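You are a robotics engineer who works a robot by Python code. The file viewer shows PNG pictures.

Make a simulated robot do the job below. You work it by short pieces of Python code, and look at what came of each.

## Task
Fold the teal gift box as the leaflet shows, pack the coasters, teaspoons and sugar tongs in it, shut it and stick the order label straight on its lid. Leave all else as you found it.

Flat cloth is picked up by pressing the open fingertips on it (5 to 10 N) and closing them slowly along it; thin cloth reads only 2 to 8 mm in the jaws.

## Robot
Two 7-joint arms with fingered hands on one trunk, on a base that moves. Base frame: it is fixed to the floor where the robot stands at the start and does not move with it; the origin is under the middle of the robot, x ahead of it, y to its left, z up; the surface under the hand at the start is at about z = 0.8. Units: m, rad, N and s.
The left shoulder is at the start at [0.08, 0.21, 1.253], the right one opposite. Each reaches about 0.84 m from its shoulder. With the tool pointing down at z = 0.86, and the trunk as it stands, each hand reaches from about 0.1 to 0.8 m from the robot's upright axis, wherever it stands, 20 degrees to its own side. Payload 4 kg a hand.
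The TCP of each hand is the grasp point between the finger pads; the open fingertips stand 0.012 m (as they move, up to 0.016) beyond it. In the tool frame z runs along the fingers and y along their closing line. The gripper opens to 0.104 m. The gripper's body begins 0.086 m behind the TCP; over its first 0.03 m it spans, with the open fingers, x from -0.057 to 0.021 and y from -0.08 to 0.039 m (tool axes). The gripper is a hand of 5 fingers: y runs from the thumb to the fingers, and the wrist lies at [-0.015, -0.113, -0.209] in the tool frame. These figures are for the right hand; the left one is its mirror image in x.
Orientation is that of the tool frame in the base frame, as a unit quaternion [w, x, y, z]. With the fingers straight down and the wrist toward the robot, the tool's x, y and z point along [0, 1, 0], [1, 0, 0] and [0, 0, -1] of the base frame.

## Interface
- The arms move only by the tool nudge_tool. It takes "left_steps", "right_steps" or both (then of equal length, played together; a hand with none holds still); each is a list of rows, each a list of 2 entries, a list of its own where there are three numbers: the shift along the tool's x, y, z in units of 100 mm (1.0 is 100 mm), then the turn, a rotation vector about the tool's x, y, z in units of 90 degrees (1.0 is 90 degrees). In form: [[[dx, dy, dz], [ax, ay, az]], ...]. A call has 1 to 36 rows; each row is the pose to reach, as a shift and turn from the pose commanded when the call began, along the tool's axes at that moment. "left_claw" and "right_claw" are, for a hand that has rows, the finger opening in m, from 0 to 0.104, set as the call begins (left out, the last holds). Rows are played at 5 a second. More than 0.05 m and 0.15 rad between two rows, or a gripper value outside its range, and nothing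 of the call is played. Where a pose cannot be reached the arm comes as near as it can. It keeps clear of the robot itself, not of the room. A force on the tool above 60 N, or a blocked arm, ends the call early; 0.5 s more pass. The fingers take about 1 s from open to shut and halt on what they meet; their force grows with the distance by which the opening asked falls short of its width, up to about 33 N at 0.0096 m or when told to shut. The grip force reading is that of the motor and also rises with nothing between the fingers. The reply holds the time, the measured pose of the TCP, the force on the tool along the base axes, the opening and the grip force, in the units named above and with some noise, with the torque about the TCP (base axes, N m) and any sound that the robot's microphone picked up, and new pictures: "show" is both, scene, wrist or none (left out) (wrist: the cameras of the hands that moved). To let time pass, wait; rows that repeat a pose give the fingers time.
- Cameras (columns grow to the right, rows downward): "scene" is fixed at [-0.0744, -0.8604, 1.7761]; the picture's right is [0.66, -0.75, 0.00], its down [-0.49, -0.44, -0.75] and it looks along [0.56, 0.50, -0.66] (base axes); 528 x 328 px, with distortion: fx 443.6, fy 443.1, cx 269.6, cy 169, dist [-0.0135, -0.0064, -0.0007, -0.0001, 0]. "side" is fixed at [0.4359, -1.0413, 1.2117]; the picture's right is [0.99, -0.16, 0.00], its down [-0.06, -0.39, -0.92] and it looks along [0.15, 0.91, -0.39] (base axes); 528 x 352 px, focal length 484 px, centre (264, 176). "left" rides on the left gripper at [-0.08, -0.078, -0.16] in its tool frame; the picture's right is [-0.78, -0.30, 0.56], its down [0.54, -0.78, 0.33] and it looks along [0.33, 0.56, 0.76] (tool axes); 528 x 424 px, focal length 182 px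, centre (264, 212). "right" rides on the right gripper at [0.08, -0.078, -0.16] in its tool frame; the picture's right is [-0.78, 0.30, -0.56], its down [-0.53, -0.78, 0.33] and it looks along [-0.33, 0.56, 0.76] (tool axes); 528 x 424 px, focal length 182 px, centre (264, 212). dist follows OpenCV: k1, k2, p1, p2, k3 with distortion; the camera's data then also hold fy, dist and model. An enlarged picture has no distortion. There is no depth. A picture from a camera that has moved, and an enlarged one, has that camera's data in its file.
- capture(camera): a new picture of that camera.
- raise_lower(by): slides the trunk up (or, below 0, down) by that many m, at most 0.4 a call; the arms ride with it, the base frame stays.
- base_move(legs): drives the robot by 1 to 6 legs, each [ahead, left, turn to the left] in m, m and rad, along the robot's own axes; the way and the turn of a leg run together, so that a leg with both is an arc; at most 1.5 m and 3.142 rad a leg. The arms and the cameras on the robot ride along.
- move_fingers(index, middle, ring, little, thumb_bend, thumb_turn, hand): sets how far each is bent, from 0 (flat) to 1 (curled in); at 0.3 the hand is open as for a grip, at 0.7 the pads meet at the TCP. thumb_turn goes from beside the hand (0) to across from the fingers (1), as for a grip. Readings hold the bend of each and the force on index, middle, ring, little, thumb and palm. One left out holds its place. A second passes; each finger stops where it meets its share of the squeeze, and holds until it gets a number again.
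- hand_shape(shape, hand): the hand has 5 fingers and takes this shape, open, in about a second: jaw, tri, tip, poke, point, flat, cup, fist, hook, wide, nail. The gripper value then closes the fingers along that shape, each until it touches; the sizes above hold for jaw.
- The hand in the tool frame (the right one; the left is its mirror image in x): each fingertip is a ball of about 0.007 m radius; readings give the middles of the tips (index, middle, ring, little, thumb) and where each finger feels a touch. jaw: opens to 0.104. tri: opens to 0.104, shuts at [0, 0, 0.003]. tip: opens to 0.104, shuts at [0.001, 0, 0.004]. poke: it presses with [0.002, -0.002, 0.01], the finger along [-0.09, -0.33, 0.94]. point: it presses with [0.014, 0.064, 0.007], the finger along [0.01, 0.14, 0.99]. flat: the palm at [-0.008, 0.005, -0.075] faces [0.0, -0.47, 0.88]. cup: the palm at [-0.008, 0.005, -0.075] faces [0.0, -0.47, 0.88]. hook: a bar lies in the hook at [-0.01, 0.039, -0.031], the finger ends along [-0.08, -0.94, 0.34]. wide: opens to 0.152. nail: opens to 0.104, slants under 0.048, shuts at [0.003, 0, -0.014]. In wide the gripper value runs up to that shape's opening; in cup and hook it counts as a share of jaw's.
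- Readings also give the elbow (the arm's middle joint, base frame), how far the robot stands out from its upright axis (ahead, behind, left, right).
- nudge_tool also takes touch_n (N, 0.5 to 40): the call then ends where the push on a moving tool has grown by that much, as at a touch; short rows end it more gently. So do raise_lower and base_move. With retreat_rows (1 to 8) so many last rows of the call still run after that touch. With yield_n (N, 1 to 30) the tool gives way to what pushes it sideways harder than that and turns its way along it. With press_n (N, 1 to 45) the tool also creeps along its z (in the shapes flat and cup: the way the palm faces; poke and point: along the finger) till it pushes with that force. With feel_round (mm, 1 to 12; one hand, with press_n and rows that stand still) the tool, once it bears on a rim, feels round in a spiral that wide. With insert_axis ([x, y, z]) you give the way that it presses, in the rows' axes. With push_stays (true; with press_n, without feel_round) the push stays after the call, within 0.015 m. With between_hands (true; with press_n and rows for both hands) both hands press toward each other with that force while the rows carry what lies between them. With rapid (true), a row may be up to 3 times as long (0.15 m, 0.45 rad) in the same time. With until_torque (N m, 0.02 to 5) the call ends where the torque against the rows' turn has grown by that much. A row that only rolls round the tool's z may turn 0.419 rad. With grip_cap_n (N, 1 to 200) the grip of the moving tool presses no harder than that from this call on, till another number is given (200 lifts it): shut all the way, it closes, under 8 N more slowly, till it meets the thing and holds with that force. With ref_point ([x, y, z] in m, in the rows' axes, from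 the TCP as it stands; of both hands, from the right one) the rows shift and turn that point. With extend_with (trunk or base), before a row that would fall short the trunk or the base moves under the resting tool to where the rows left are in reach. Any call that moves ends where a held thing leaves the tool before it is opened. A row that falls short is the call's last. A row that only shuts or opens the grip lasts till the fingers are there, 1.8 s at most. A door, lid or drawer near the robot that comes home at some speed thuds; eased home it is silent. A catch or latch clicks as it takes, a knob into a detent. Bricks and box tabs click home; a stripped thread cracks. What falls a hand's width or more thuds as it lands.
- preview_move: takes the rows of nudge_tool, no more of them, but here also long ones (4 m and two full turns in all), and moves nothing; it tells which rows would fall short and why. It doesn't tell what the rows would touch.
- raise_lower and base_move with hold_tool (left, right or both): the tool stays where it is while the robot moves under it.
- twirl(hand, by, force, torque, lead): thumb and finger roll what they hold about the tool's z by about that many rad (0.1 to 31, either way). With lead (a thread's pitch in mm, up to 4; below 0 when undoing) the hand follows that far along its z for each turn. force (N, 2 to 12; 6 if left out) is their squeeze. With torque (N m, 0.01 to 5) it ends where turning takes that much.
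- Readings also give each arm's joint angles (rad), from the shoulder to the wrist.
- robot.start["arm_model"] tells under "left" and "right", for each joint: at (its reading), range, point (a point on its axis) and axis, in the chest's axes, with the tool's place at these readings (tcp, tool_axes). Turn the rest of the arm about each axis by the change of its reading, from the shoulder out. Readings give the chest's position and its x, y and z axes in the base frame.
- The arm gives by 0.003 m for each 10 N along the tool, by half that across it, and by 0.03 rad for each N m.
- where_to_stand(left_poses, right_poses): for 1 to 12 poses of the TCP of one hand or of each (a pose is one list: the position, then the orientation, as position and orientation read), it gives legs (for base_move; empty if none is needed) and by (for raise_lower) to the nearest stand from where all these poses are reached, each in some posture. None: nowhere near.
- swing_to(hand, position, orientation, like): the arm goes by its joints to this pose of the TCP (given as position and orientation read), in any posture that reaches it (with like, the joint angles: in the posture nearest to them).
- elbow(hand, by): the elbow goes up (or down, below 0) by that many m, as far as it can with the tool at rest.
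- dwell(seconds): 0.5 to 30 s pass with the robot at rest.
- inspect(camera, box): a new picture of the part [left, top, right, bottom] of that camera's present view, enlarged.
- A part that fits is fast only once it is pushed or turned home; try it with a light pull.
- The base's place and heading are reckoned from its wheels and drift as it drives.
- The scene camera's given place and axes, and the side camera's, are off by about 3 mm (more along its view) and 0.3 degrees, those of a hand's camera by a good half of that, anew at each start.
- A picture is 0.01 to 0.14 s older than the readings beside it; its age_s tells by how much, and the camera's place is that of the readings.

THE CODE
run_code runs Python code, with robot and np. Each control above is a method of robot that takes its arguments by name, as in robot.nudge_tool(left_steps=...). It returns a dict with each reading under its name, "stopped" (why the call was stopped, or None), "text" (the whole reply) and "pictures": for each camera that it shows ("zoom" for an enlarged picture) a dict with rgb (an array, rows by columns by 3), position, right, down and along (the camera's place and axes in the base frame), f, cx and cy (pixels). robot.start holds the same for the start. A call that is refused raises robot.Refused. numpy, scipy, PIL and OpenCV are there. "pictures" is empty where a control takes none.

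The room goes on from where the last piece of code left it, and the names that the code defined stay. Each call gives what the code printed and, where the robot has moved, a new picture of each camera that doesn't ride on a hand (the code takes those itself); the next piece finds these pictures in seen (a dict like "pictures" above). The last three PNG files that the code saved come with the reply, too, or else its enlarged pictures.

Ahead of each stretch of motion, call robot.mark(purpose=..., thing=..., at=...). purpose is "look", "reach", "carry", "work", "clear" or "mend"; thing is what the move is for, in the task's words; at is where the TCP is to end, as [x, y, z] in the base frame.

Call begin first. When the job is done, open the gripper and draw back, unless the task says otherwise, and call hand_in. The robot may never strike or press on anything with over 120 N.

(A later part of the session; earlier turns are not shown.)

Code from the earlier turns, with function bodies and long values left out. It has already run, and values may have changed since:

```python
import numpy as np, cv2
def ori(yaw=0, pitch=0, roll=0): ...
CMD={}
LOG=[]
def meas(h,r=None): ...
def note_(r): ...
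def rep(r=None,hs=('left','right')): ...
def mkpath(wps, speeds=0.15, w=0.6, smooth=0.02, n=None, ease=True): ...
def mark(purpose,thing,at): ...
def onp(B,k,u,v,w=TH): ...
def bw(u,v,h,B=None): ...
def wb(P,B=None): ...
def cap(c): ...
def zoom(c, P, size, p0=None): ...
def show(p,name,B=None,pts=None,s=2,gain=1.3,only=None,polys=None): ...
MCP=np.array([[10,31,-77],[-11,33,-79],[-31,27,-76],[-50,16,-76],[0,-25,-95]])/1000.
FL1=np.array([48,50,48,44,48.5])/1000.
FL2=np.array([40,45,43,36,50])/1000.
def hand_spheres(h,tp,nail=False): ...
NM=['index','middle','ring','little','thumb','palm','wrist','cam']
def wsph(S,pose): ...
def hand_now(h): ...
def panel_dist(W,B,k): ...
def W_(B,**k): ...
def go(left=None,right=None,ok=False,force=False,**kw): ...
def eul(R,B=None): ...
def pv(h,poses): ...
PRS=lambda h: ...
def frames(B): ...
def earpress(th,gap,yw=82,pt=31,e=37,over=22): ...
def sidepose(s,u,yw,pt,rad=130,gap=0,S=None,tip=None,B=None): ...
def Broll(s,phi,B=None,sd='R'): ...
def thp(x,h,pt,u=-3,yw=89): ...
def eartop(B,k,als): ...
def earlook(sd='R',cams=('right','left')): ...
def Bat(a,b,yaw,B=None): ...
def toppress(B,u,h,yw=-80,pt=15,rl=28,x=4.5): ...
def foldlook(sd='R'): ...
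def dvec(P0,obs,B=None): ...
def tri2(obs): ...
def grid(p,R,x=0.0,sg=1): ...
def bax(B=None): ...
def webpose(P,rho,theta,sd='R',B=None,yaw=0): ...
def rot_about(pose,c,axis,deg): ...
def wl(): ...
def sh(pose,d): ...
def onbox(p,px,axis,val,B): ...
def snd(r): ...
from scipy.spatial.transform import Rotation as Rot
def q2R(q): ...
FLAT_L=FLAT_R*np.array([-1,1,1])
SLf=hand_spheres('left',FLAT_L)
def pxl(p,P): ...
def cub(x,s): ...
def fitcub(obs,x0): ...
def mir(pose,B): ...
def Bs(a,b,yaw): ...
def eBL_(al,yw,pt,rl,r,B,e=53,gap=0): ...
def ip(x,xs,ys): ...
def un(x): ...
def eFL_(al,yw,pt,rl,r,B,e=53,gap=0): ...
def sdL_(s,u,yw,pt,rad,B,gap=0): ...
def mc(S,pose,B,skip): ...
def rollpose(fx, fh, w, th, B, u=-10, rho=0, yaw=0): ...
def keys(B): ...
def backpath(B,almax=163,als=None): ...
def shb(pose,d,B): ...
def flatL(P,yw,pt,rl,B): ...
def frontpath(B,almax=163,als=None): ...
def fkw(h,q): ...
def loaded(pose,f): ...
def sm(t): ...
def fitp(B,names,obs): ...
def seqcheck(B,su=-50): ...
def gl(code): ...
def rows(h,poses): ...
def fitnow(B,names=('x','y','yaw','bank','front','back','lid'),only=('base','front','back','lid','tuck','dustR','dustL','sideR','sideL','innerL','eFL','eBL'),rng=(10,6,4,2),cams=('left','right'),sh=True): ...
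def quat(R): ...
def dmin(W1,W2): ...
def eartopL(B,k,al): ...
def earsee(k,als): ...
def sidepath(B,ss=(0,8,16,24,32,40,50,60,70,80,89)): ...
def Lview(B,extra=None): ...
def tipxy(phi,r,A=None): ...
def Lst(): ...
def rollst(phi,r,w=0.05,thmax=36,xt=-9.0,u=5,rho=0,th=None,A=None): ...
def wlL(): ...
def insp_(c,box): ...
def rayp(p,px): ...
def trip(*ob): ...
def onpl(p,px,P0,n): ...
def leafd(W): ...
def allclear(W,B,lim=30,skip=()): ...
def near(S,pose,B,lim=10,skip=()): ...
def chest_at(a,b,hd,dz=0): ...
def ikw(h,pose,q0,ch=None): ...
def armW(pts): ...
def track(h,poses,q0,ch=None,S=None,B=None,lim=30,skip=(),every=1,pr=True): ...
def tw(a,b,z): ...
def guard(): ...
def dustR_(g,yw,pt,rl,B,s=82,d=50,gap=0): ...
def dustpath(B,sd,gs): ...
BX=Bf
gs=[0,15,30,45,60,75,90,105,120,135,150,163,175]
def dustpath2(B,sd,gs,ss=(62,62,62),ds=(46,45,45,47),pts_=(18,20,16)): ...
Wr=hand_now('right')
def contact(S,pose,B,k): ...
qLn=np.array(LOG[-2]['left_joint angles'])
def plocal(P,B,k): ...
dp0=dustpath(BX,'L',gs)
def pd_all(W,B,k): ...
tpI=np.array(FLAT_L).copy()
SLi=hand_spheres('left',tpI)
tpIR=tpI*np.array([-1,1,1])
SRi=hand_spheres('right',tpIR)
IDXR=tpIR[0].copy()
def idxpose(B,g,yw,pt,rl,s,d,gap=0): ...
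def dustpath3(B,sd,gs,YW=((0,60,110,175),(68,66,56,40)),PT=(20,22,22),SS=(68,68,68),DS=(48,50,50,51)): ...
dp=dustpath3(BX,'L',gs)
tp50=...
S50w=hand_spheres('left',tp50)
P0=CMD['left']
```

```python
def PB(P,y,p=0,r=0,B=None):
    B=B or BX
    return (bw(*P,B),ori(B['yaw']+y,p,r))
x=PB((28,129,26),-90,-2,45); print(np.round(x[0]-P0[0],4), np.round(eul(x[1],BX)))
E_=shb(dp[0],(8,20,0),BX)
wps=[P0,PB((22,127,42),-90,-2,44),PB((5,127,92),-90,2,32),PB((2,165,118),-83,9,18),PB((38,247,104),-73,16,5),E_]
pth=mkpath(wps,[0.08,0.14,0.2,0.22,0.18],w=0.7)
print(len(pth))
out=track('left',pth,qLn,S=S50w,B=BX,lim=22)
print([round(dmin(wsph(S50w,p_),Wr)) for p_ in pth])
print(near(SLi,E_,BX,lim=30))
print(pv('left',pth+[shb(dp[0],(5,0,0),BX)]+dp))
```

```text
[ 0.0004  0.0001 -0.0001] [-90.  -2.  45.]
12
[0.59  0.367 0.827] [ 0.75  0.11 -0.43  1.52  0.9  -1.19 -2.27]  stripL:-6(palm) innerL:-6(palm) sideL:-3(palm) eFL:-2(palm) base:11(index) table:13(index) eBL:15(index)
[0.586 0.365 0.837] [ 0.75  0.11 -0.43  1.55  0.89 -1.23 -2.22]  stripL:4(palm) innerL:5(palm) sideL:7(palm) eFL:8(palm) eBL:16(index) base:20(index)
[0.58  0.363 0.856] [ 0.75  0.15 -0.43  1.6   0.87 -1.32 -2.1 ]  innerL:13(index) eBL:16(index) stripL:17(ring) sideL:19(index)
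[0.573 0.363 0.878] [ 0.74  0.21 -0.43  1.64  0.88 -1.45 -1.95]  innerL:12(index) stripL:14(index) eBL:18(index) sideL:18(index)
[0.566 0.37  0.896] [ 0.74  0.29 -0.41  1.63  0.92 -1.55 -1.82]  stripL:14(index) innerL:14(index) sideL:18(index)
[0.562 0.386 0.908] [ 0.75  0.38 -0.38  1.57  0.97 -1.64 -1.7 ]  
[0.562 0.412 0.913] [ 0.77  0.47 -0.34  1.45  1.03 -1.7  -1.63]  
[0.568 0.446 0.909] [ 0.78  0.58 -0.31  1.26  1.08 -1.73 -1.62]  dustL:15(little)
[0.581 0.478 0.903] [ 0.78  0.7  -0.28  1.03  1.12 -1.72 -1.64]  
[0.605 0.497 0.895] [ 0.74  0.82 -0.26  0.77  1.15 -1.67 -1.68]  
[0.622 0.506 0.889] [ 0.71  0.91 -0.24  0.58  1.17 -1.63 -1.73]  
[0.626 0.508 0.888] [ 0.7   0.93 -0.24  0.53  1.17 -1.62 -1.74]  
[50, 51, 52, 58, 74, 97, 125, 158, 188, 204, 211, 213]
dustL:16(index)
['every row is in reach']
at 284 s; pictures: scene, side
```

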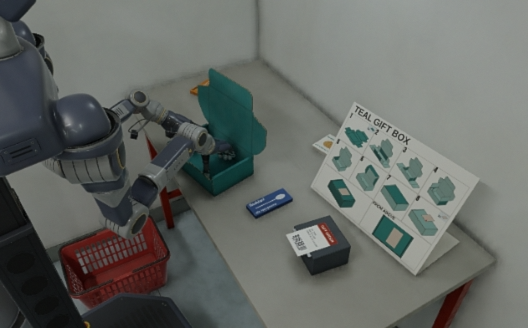

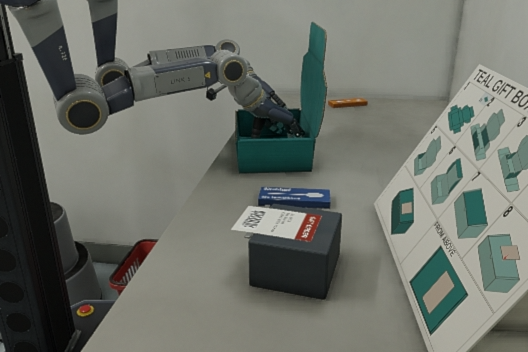

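```python
mark('reach','teal gift box: left dust flap',list(np.round(E_[0],3)))
r=go(left=[P0,P0,P0]+pth,left_claw=0.05)
r=note_(robot.move_fingers(hand='left',index=0.02,middle=1.0,ring=1.0,little=1.0,thumb_bend=0.33,thumb_turn=0.15))
rep(r); print(r['left_fingertips'],r['left_bend'],r['left_touch'])
Bf=fitnow(BX)
```

```text
left rows 15 err mm [ 0.8  0.9 -1.5] deg [ 0.2 -0.2  0. ]
t 288.7 stopped None
  left p [0.7544 0.2858 0.8866] F [0.8, -1.2, -0.2] w 0.0505 ff [0.0, 0.1, 0.0, 0.1, 0.0, 0.0] q [ 0.71  0.92 -0.24  0.56  1.17 -1.62 -1.73]
  > left joints allow a turn about the tool's z of: [0.349, -3.84]
t 290.0 stopped None
  left p [0.7543 0.2857 0.8866] F [-0.6, 1.3, -0.3] w 0.1362 ff [0.1, 0.0, 0.0, 0.0, 0.1, 0.0] q [ 0.71  0.92 -0.24  0.56  1.17 -1.62 -1.73]
  right p [0.6341 0.0191 0.8131] F [0.5, -2.8, 24.7] w 0.086 ff [0.0, 10.7, 0.0, 0.1, 14.0, 0.0] q [-1.05  0.42  0.64  1.32 -0.22 -0.99 -0.05]
Traceback (most recent call last):
  File "code238", line 5, in <module>
    rep(r); print(r['left_fingertips'],r['left_bend'],r['left_touch'])
                                                      ~^^^^^^^^^^^^^^
KeyError: 'left_touch'
at 290 s; pictures: scene, side
```

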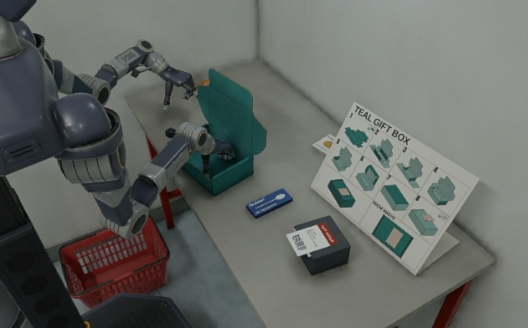

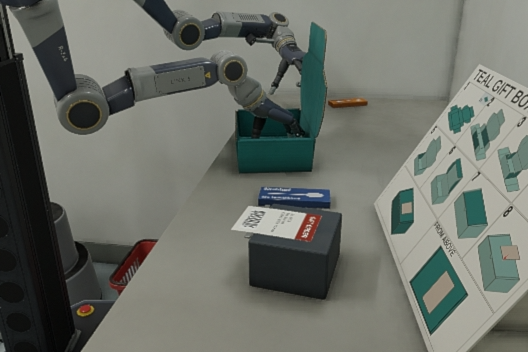

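```python
print(r['left_fingertips'],r['left_bend'])
Bf=fitnow(BX)
pl=cap('left'); show(pl,'a_left.png',Bf)
```

```text
[[-0.0099, 0.0879, -0.0147], [0.0096, -0.0162, -0.0239], [0.0233, -0.0161, -0.0242], [0.0345, -0.0126, -0.0292], [-0.0598, -0.0551, -0.0123]] [0.07, 0.84, 0.82, 0.81, 0.33, 0.6]
refine {'x': 635.2, 'y': 36.9, 'yaw': -6.3, 'bank': 0.0, 'front': 84.1, 'back': 87.8, 'lid': -1.2} n 1278 med 0.42
[0.5913 0.235  0.7996]
at 290 s; pictures: a.png, b.png, a_left.png
```

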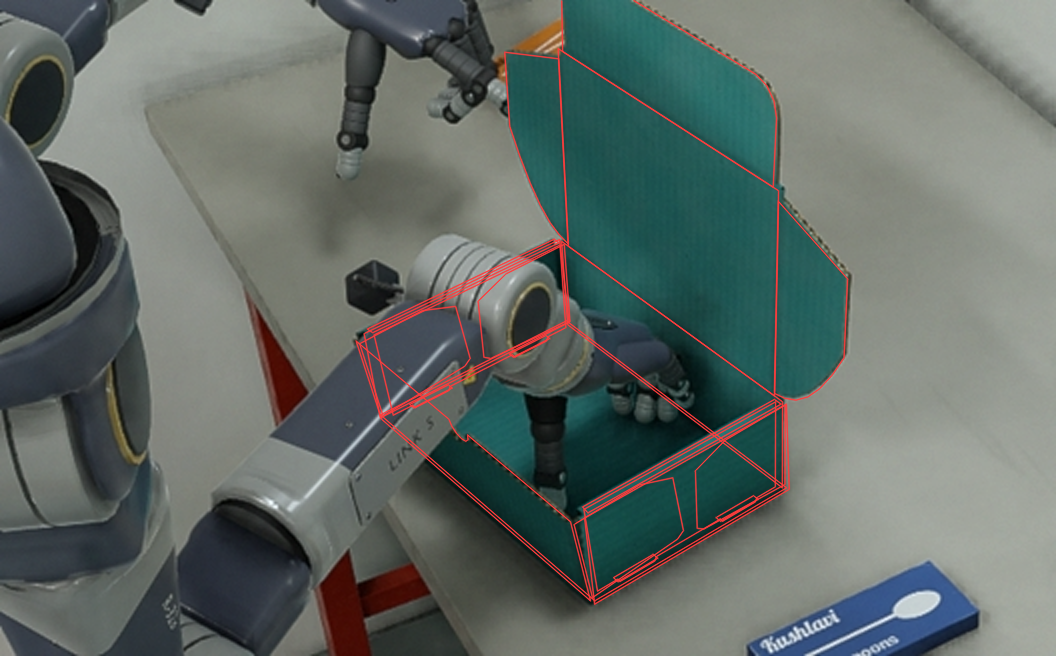

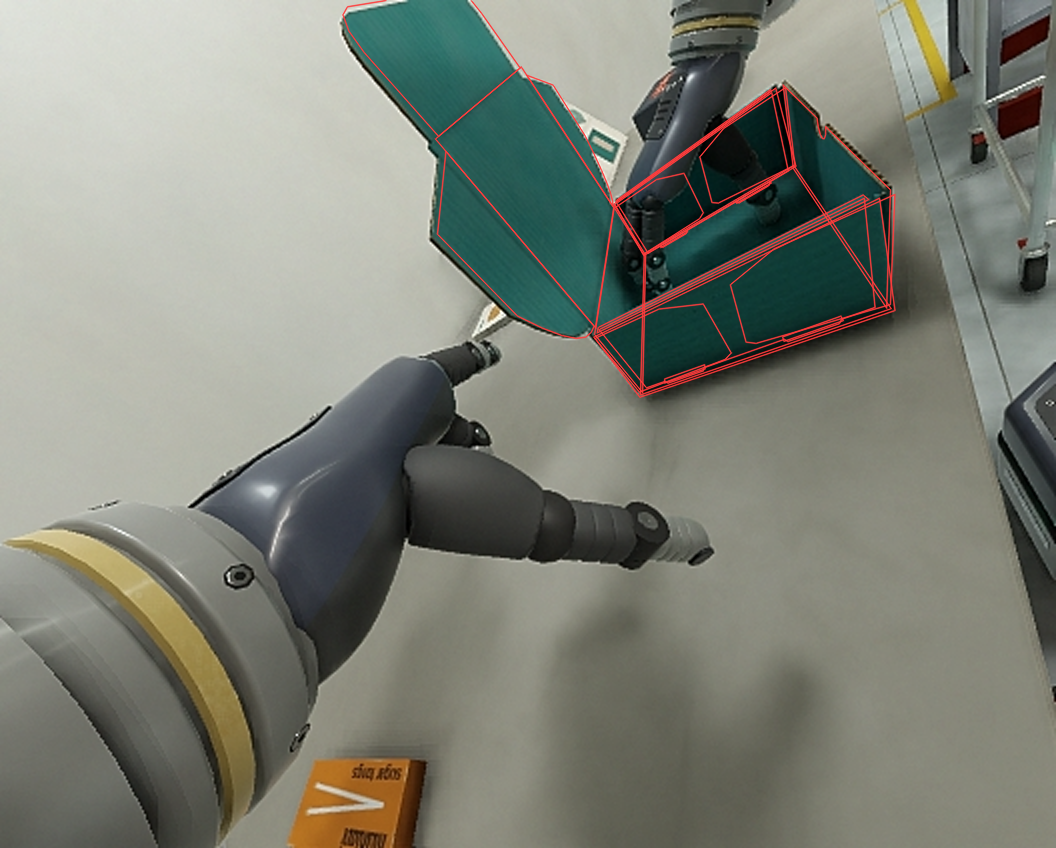

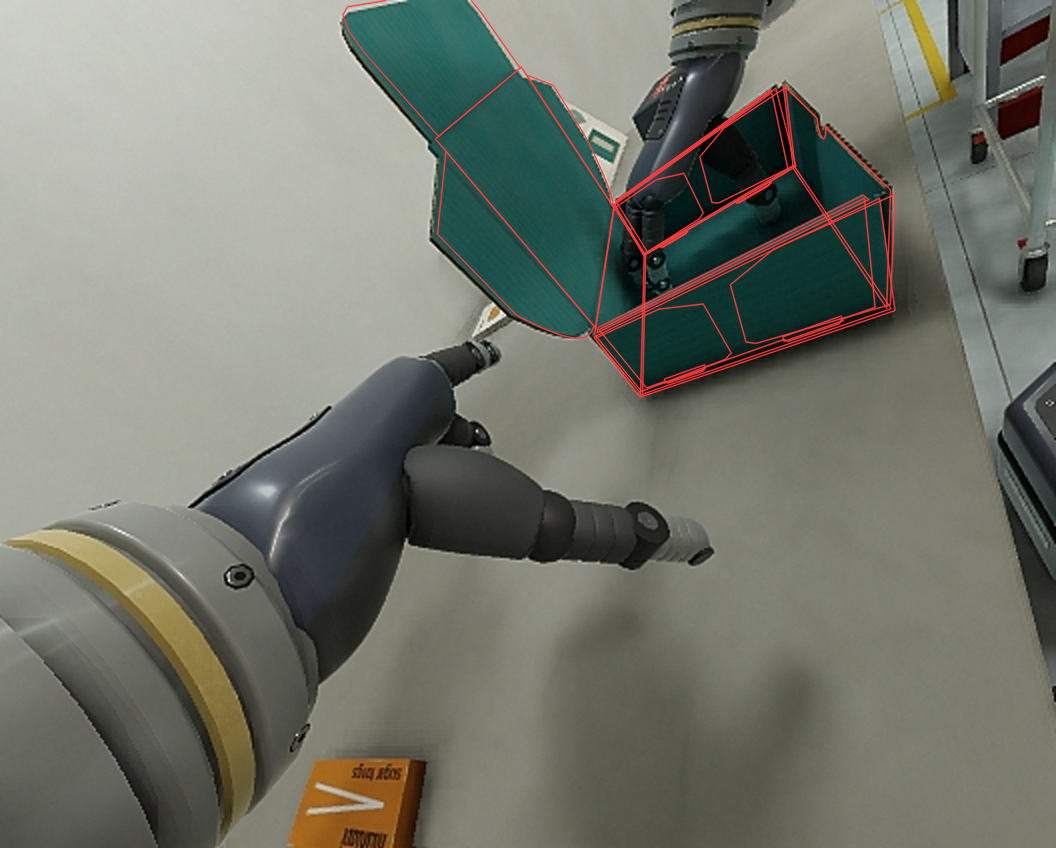

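```python
c_=robot.capture(camera='left'); print(c_['text'][:1500])
c_=robot.preview_move(left_steps=[[[0,0,0],[0,0,0]]]); print(c_['text'][:800])
pl=cap('left')
for name,tpx in (('read',np.array(r['left_fingertips'])),('flat',tpI)):
    m_=meas('left'); print(name,[np.round(np.array(pxl(pl,m_[0]+m_[1]@t_)).ravel()*2) for t_ in tpx])
show(pl,'a_left.png',Bf)
```

```text
taken
every row is in reach
left fingertips at the last pose, as now bent (base frame): [[0.765, 0.207, 0.932], [0.757, 0.31, 0.905], [0.77, 0.314, 0.905], [0.78, 0.315, 0.911], [0.681, 0.322, 0.881]]
read [array([987., 710.]), array([1010., 1044.]), array([ 966., 1070.]), array([ 914., 1074.]), array([1396., 1079.])]
flat [array([972., 684.]), array([933., 987.]), array([ 880., 1031.]), array([ 818., 1062.]), array([1026.,  655.])]
at 290 s; pictures: scene, side, a_left.png
```

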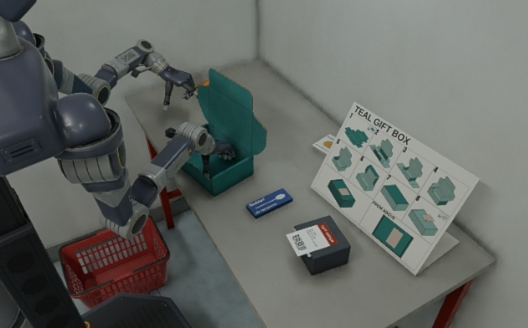

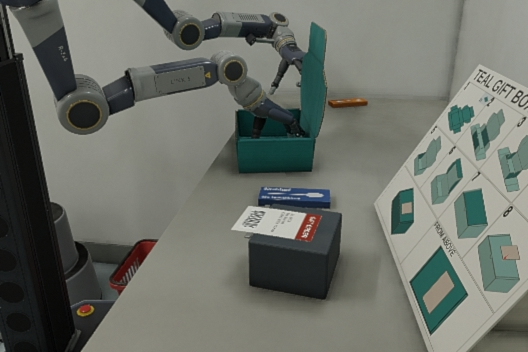

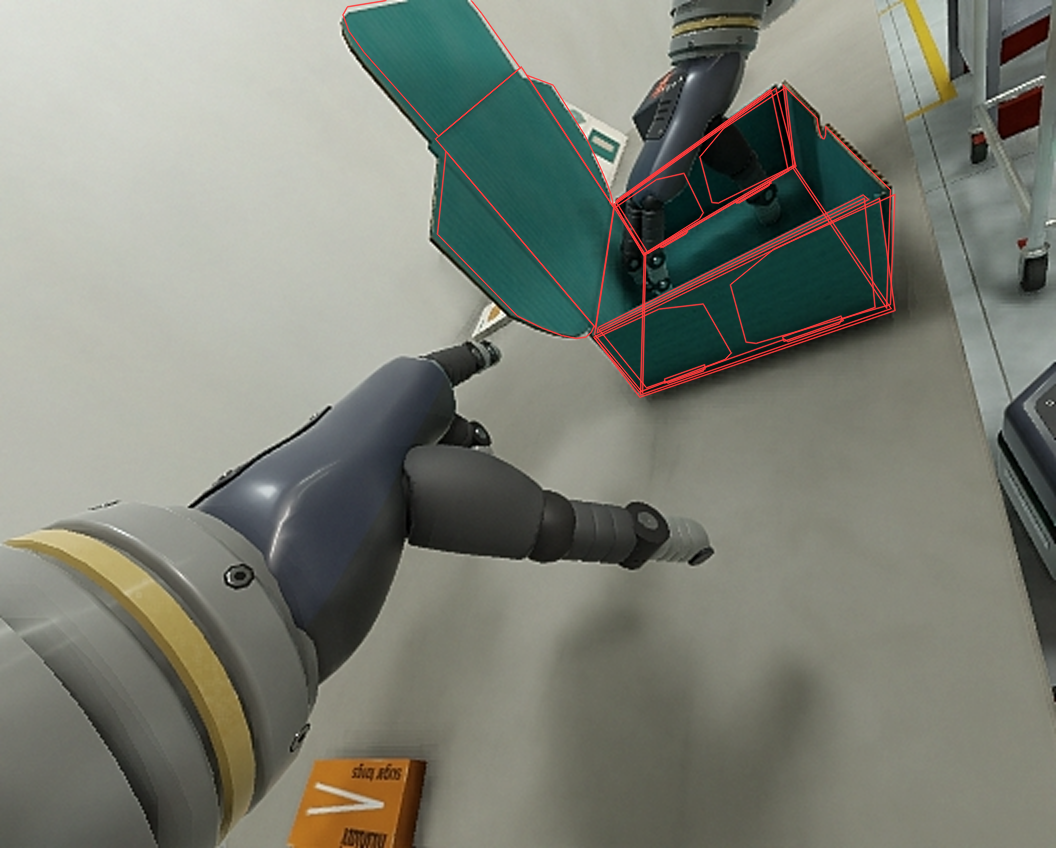

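```python
BX=W_(Bf,org=(Bf['org']+BX['org'])/2)
dp=dustpath3(BX,'L',gs)
A0=shb(dp[0],(5,0,0),BX)
r=go(left=mkpath([CMD['left'],A0],0.04,n=3))
print(r['left_fingertips'],r['left_bend'])
```

```text
left rows 3 err mm [-0.4 -0.   0.3] deg [ 0.3 -0.3 -0.3]
t 291.1 stopped None
  left p [0.7473 0.2653 0.8887] F [0.3, 0.6, 0.2] w 0.1465 ff [0.0, 0.0, 0.0, 0.1, 0.1, 0.0] q [ 0.69  0.85 -0.24  0.69  1.17 -1.62 -1.67]
  > left joints allow a turn about the tool's z of: [0.524, -4.014]
[[-0.0113, 0.0941, -0.0215], [0.0084, -0.0145, -0.049], [0.0235, -0.0198, -0.0523], [0.034, -0.0192, -0.0505], [-0.1012, -0.036, -0.0549]] [0.01, 0.95, 0.94, 0.91, 0.33, 0.2]
at 291 s; pictures: scene, side
```

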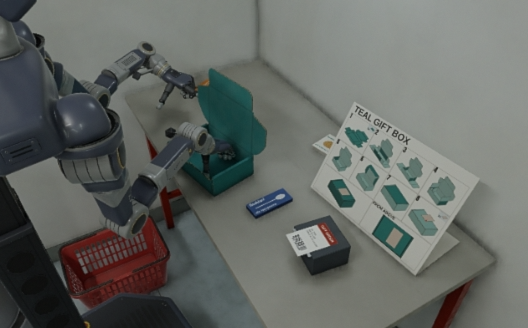

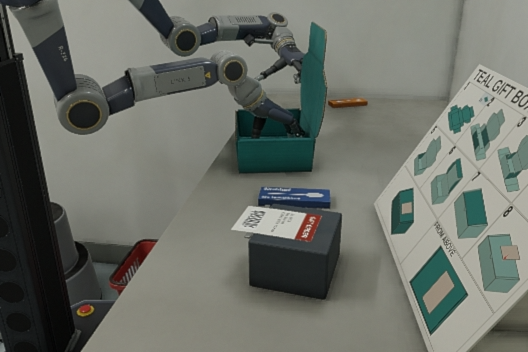

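```python
tpI=np.array(r['left_fingertips']); tpI[4]=(-0.104,-0.033,-0.060)
SLi=hand_spheres('left',tpI); tpIR=tpI*np.array([-1,1,1]); SRi=hand_spheres('right',tpIR); IDXR=tpIR[0].copy(); IDXL=tpI[0].copy()
dp=dustpath3(BX,'L',gs)
Wr=hand_now('right')
for g,p_ in zip(gs,dp):
    B=W_(BX,dustL=g); W=wsph(SLi,p_); d=pd_all(W,B,'dustL'); i=np.argmin(d)
    print(g,np.round(wb(p_[0],BX),0),NM[int(W[i,4])],np.round(plocal(W[i,:3],B,'dustL')[0]*1000-[152,112,0],0),'others',np.round(d[W[:,4]>0].min()),near(SLi,p_,B,lim=40,skip=('dustL',)),'hh',round(dmin(W,Wr)))
```

```text
0 [ 83. 239.  88.] index [86. 68. -6.] others 48.0  hh 165
15 [ 64. 241.  89.] index [82. 66. -7.] others 52.0  hh 161
30 [ 48. 237.  89.] index [68. 49. -7.] others 54.0  hh 153
45 [ 35. 231.  90.] index [68. 50. -7.] others 58.0  hh 145
60 [ 25. 222.  90.] index [68. 50. -7.] others 63.0  hh 135
75 [ 14. 209.  90.] index [68. 50. -7.] others 65.0  hh 123
90 [  6. 194.  90.] index [68. 50. -7.] others 67.0  hh 111
105 [  2. 180.  90.] index [68. 50. -7.] others 68.0  hh 99
120 [  1. 164.  89.] index [68. 50. -7.] others 66.0 lid:39(index) hh 88
135 [  2. 150.  89.] index [68. 50. -7.] others 62.0 lid:33(index) hh 79
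150 [  7. 137.  89.] index [68. 51. -7.] others 56.0 lid:24(index) hh 62
163 [ 13. 128.  88.] index [68. 51. -7.] others 48.0 lid:14(index) hh 50
175 [ 20. 121.  87.] index [68. 51. -7.] others 40.0 lid:4(index) stripL:40(ring) hh 43
at 291 s; pictures: none, as the robot has not moved
```

```python
mark('work','teal gift box: fold left dust flap',list(np.round(dp[-1][0],3)))
p1_=dustpath3(BX,'L',[0,8,18,30,43,56,69,81,90])
r=go(left=p1_)
print(r['left_fingertips'][0], r.get('left_touch'))
Bt=W_(BX,dustL=82)
Bf=fitnow(Bt,names=('x','y','yaw','back','lid','dustL'),only=('base','front','back','lid','tuck','dustR','dustL','sideR','sideL'))
```

```text
left rows 9 err mm [0.3 1.2 0.7] deg [-0.3  0.2  0.7]
t 293.4 stopped None
  left p [0.6623 0.231  0.8898] F [-0.1, 2.6, 1.7] w 0.1504 ff [2.6, 0.0, 0.0, 0.0, 0.0, 0.0] q [ 0.79  0.42 -0.2   1.33  1.12 -1.65 -1.42]
  > left joints allow a turn about the tool's z of: [2.094, -2.967]
[-0.0131, 0.1013, -0.0309] [[-0.018, 0.1083, -0.0306], None, None, None, None]
refine {'x': 634.8, 'y': 35.5, 'yaw': -6.7, 'back': 90.3, 'lid': 2.5, 'dustL': 79.3} n 823 med 0.37
[0.5913 0.2335 0.7996]
at 294 s; pictures: scene, side, a.png, b.png
```

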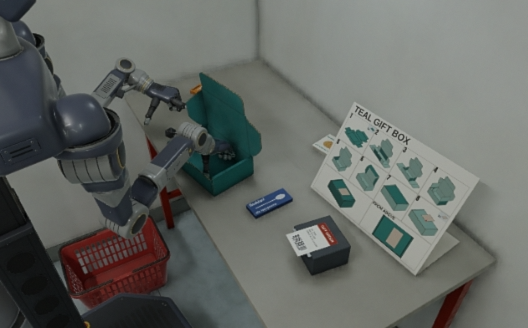

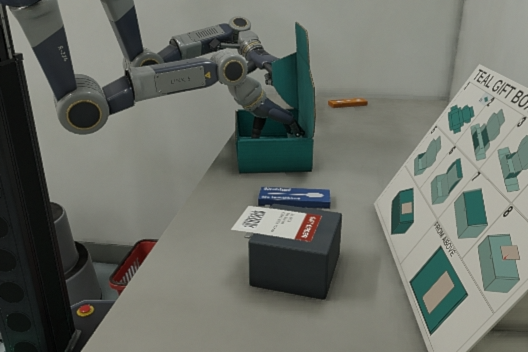

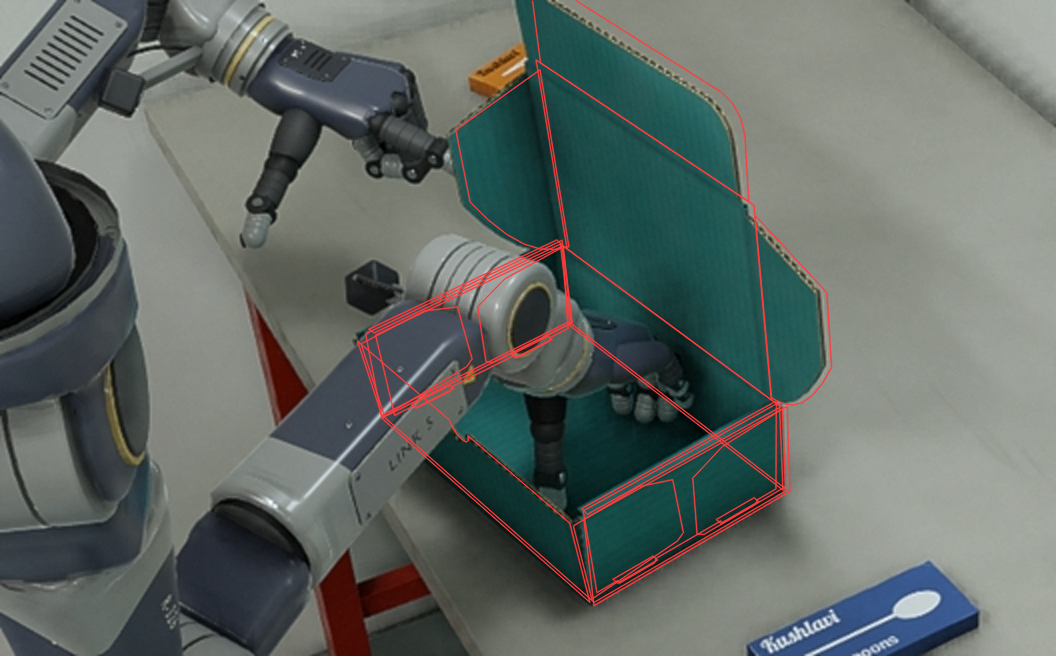

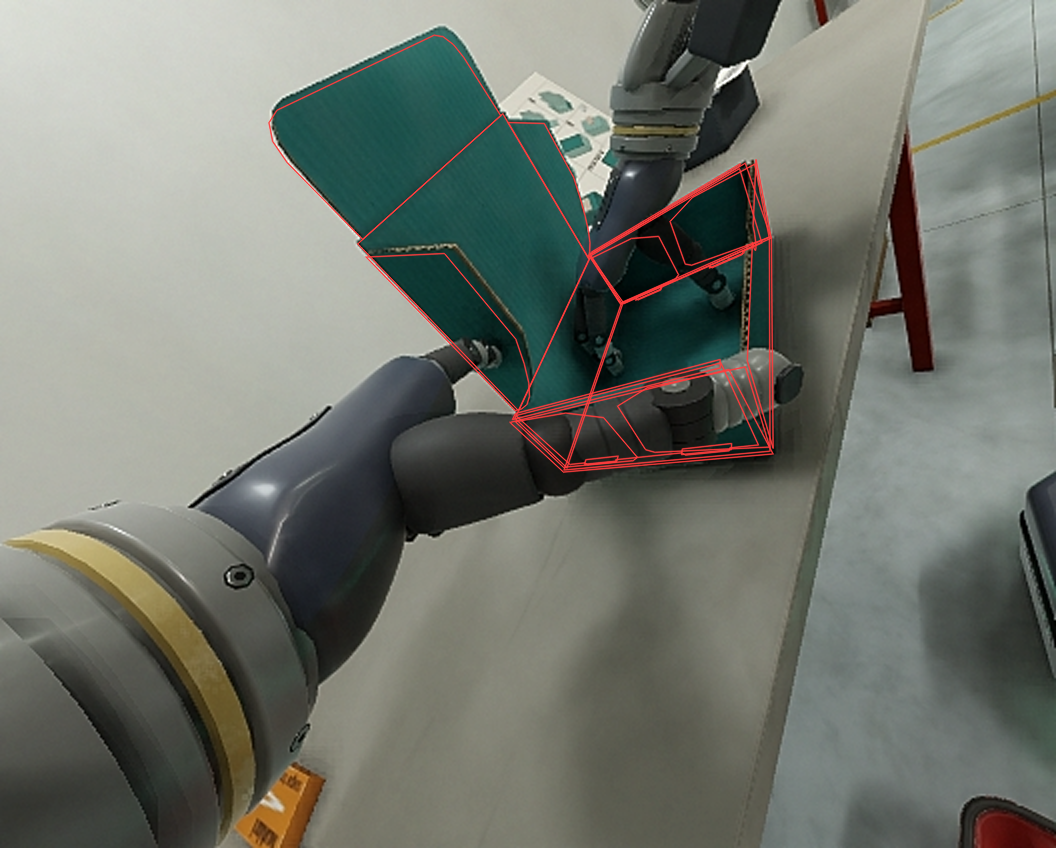

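```python
Bt=W_(BX,dustL=88,lid=6,back=89)
Bf=fitnow(Bt,names=('x','y','yaw','back','lid','dustL','tuck'),only=('base','front','back','lid','tuck','dustR','dustL','sideR','sideL'),rng=(10,8,6,4,3,2))
m_=meas('left'); Pt=m_[0]+m_[1]@np.array(r['left_fingertips'][0]); print(np.round(plocal(Pt,Bf,'dustL')[0]*1000-[152,112,0],1), np.round(wb(Pt,Bf)))
print(r['left_bend'])
```

```text
refine {'x': 635.4, 'y': 39.6, 'yaw': -6.5, 'back': 94.1, 'lid': -0.7, 'dustL': 85.5, 'tuck': 2.7} n 1018 med 0.35
[0.5906 0.2376 0.7996]
[85.5 33.  -0.4] [ 36. 116. 157.]
[0.0, 1.0, 1.0, 1.0, 0.34, 0.16]
at 294 s; pictures: a.png, b.png
```

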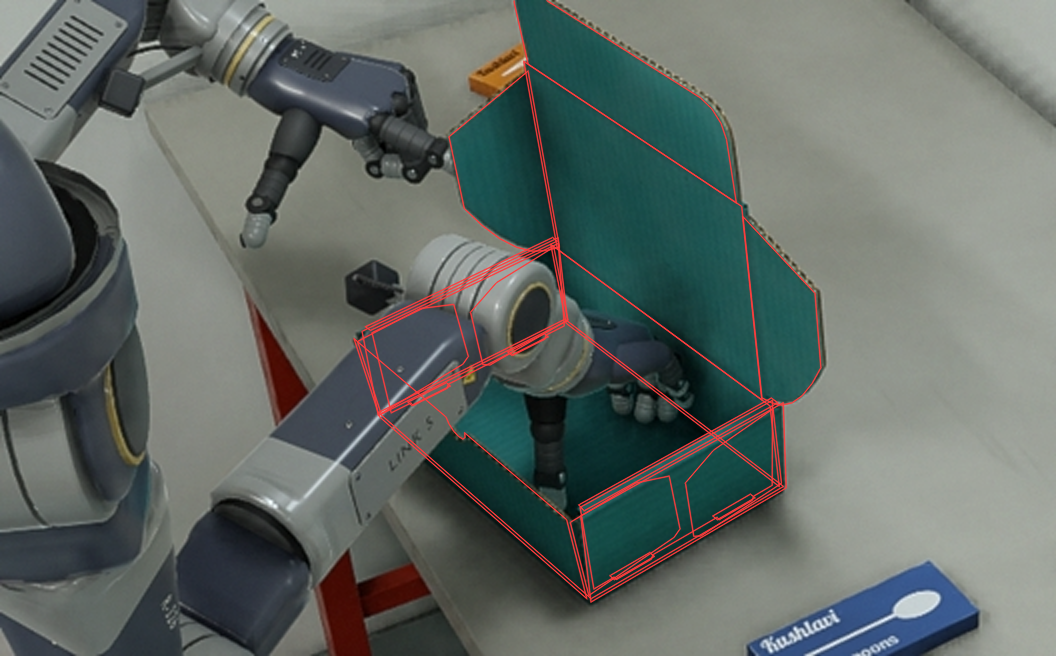

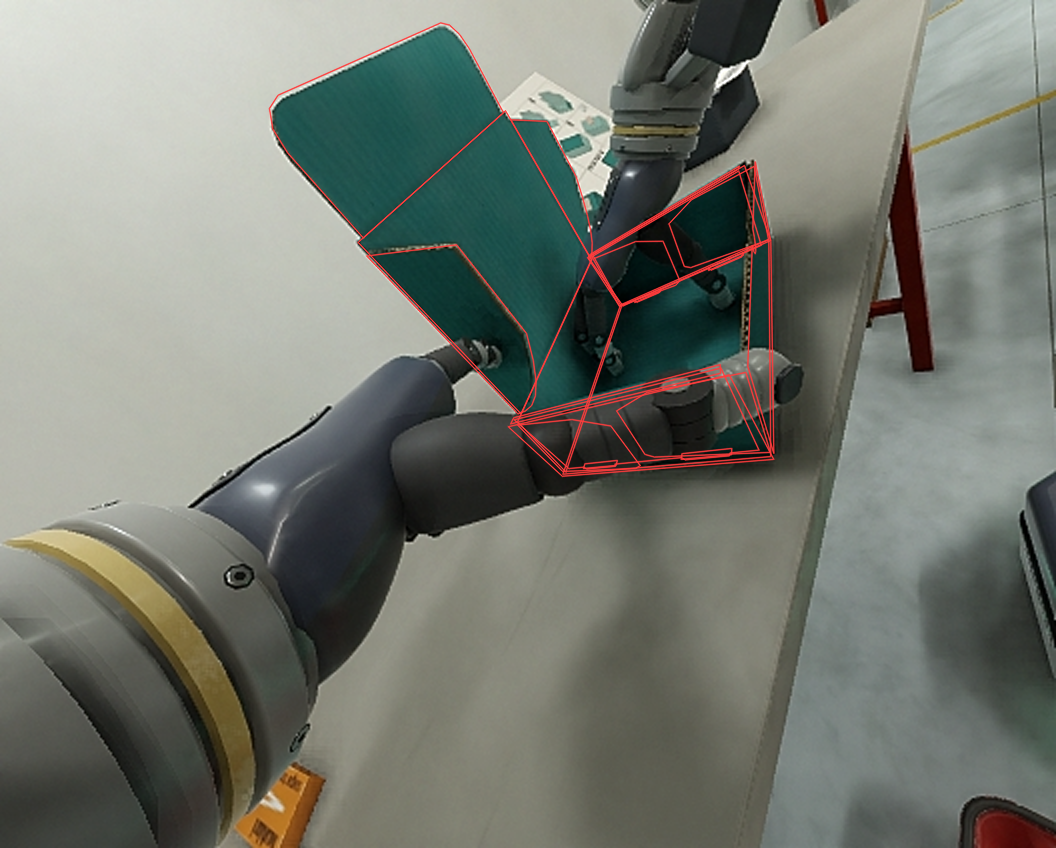

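```python
p2_=dustpath3(BX,'L',[97,108,121,135,149,161,170,175])
p2_=p2_+[shb(p2_[-1],(2,0,0),BX)]
r=go(left=p2_)
print(r['left_fingertips'][0], r.get('left_touch'))
Bt=W_(BX,dustL=170,lid=-4,back=85)
Bf=fitnow(Bt,names=('x','y','yaw','back','lid','dustL'),only=('base','front','back','lid','tuck','dustR','dustL','sideR','sideL'),rng=(10,8,6,4,3,2))
m_=meas('left'); Pt=m_[0]+m_[1]@np.array(r['left_fingertips'][0]); print(np.round(plocal(Pt,Bf,'dustL')[0]*1000-[152,112,0],1), np.round(wb(Pt,Bf)))
```

```text
left rows 9 err mm [-2.8 -3.6 -1. ] deg [ 0.1 -0.4 -0.3]
t 296.9 stopped None
  left p [0.6669 0.1519 0.8859] F [-2.4, -3.0, -2.4] w 0.1409 ff [4.0, 0.1, 0.0, 0.0, 0.1, 0.0] q [ 0.64  0.14 -0.26  1.64  0.92 -1.23 -1.08]
  > left joints allow a turn about the tool's z of: [2.793, -2.618]
[-0.019, 0.0885, -0.0178] [[-0.0146, 0.096, -0.0182], None, None, None, None]
refine {'x': 635.4, 'y': 36.4, 'yaw': -6.4, 'back': 89.0, 'lid': -10.2, 'dustL': 167.8} n 1165 med 0.4
[0.5916 0.2346 0.7996]
[ 57.7  61.7 -14.9] [ 64.  55. 136.]
at 298 s; pictures: scene, side, a.png, b.png
```

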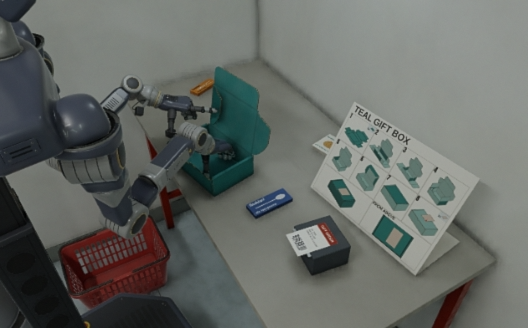

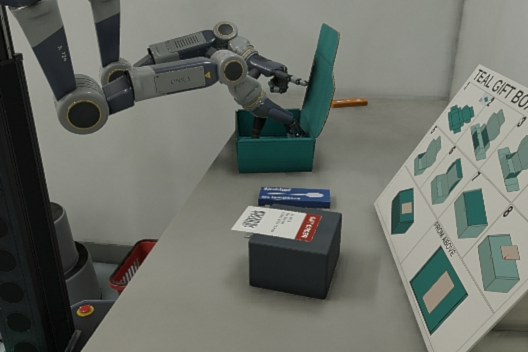

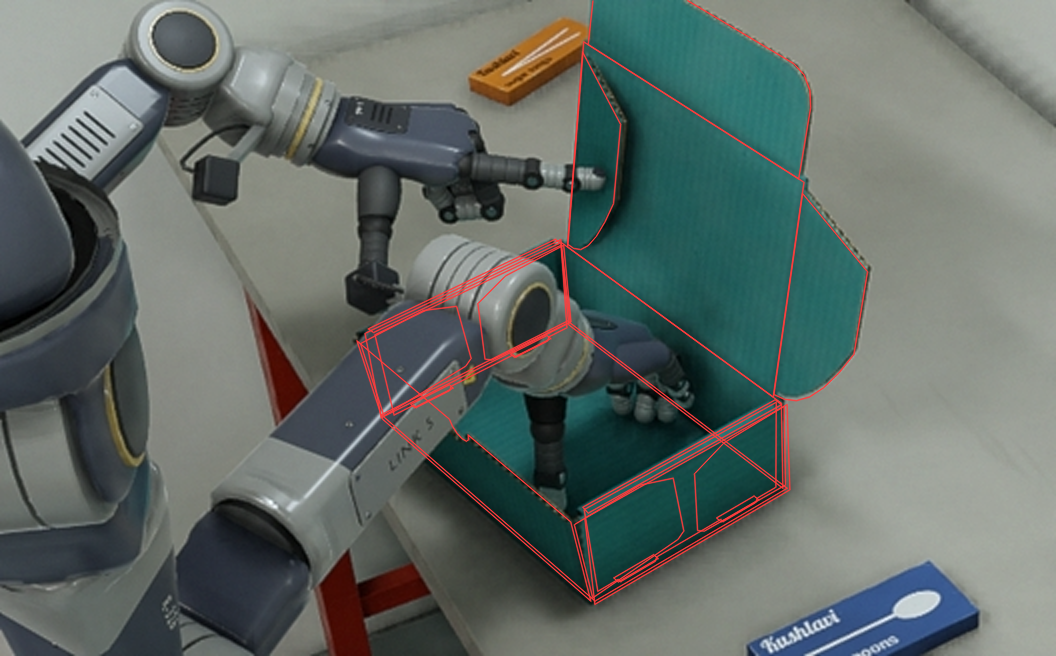

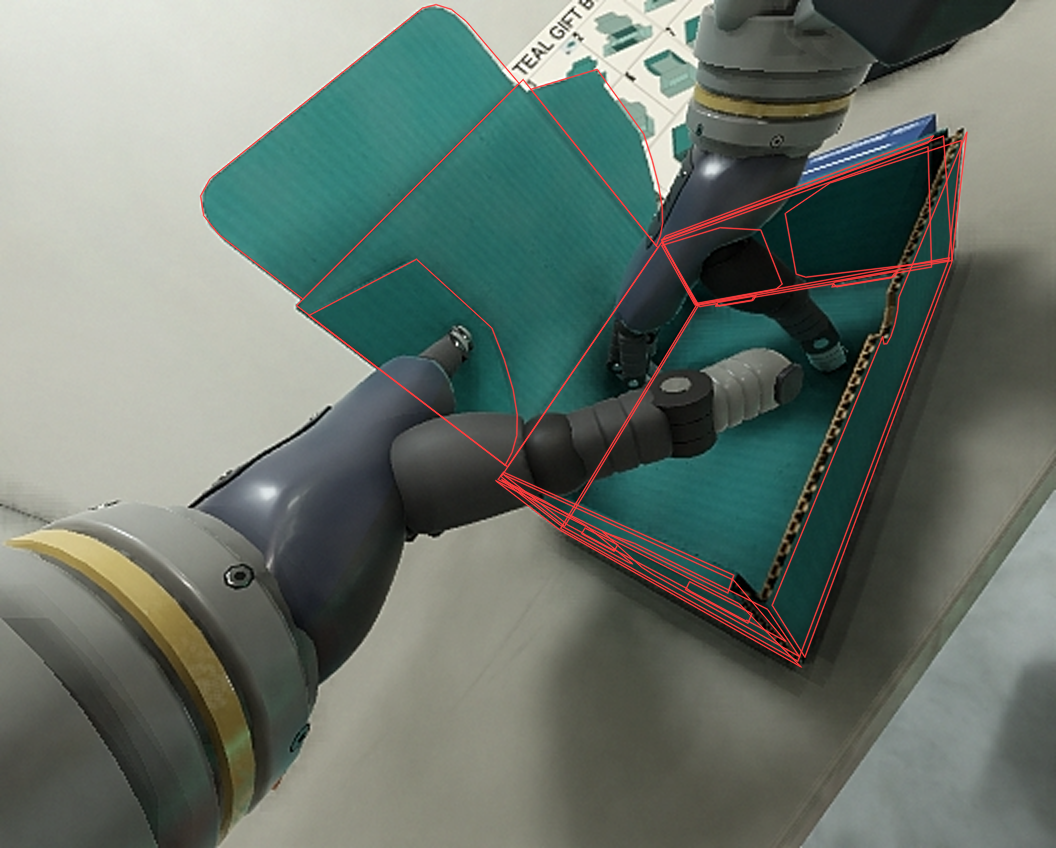

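```python
c0=CMD['left']
e1=(shb(c0,(-24,8,2),BX)[0],ori(BX['yaw']-42,22,0))
e2=PB((-42,152,98),-42,20)
e3=PB((-78,160,118),-38,14)
pth=mkpath([c0,e1,e2,e3],[0.07,0.12,0.15],w=0.7)
Wr=hand_now('right')
for p_ in pth: print(np.round(wb(p_[0],BX)),near(SLi,p_,W_(BX,dustL=82),lim=25),round(dmin(wsph(SLi,p_),Wr)))
mark('clear','teal gift box: left dust flap',list(np.round(e3[0],3)))
r=go(left=pth)
Bt=W_(BX,dustL=80,lid=-3,back=87)
Bf=fitnow(Bt,names=('x','y','yaw','back','lid','dustL'),only=('base','front','back','lid','tuck','dustR','dustL','sideR','sideL'),rng=(12,10,8,6,4,3,2))
```

```text
[ 21. 122.  87.] dustL:-7(middle) lid:4(index) 43
[ 16. 124.  88.] dustL:-6(middle) lid:9(index) 43
[  6. 127.  89.] dustL:-0(middle) lid:20(index) 45
[ -9. 134.  91.] dustL:14(index) 50
[-29. 144.  96.] dustL:20(index) 60
[-49. 152. 104.]  68
[-67. 157. 112.]  72
[-76. 160. 117.]  75
[-78. 160. 118.]  75
left rows 9 err mm [-0.6 -1.6 -0.4] deg [-0.  -0.4 -0.2]
t 299.8 stopped None
  left p [0.5738 0.2031 0.9172] F [1.1, -0.3, -0.3] w 0.1473 ff [0.0, 0.0, 0.0, 0.0, 0.1, 0.1] q [ 0.75 -0.02 -0.15  2.    0.81 -1.57 -1.03]
  > left joints allow a turn about the tool's z of: [3.491, -2.094]
refine {'x': 635.1, 'y': 38.2, 'yaw': -6.5, 'back': 87.4, 'lid': -2.8, 'dustL': 79.1} n 1079 med 0.36
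[0.5908 0.2362 0.7996]
at 300 s; pictures: scene, side, a.png, b.png
```

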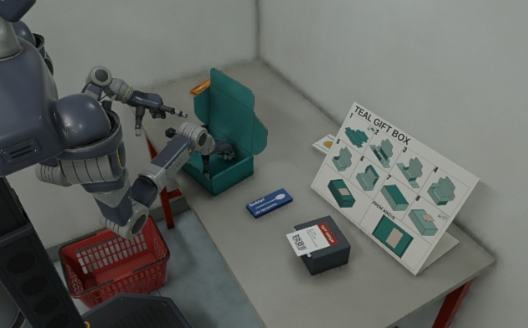

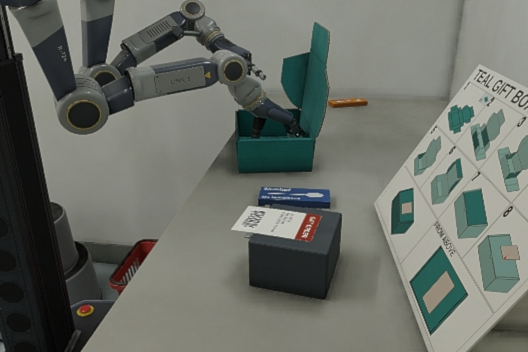

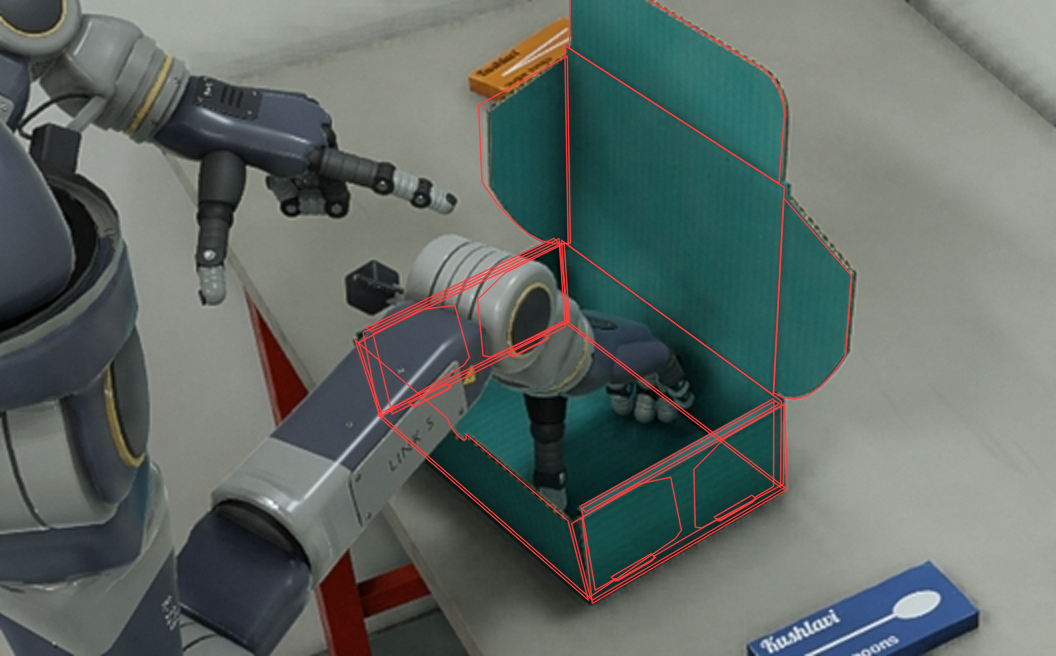

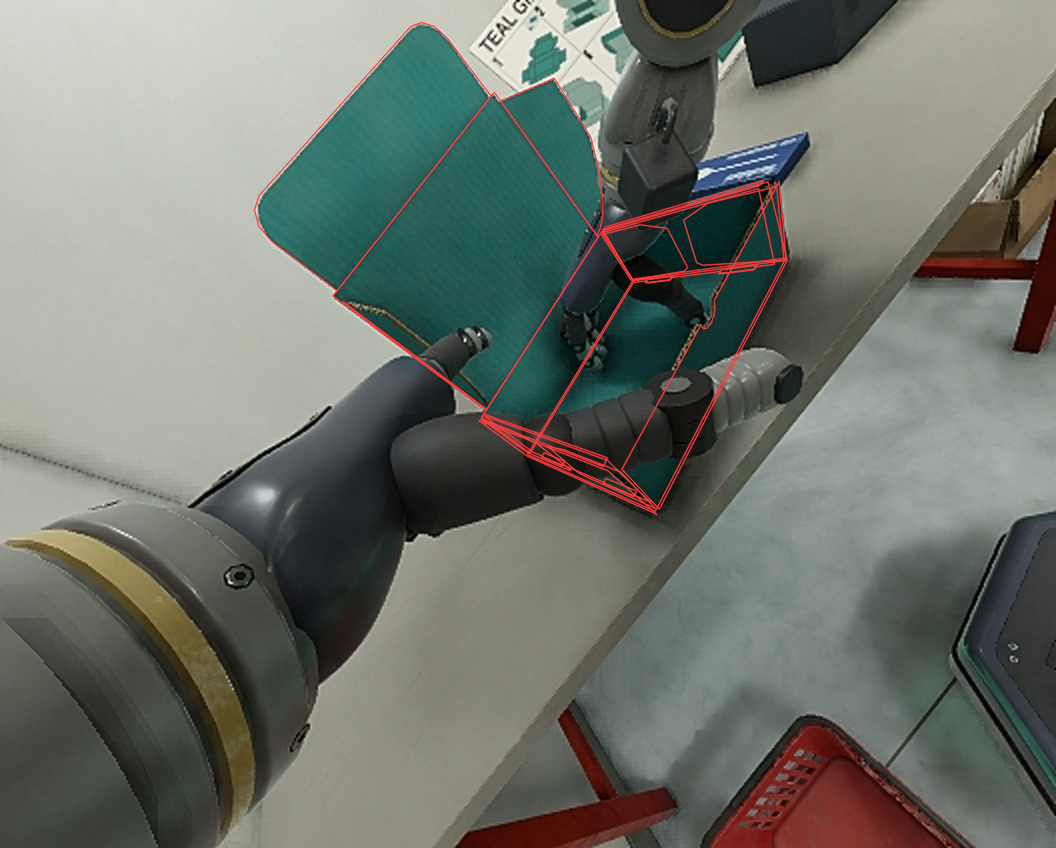

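```python
Bt=W_(Bf,dustL=91)
Bf=fitnow(Bt,names=('dustL',),only=('dustL',),rng=(5,4,3,2),sh=False)
pl=cap('left'); z=insp_('left',[150,120,260,220]); show(z,'a.png',Bf,only=('dustL','lid'),gain=1.8)
z=zoom('scene',bw(50,112,150,Bf),0.25); show(z,'b.png',Bf,only=('dustL','lid'),gain=1.6)
```

```text
refine {'dustL': 89.9} n 116 med 0.33
[0.5908 0.2362 0.7996]
at 300 s; pictures: a.png, b.png
```

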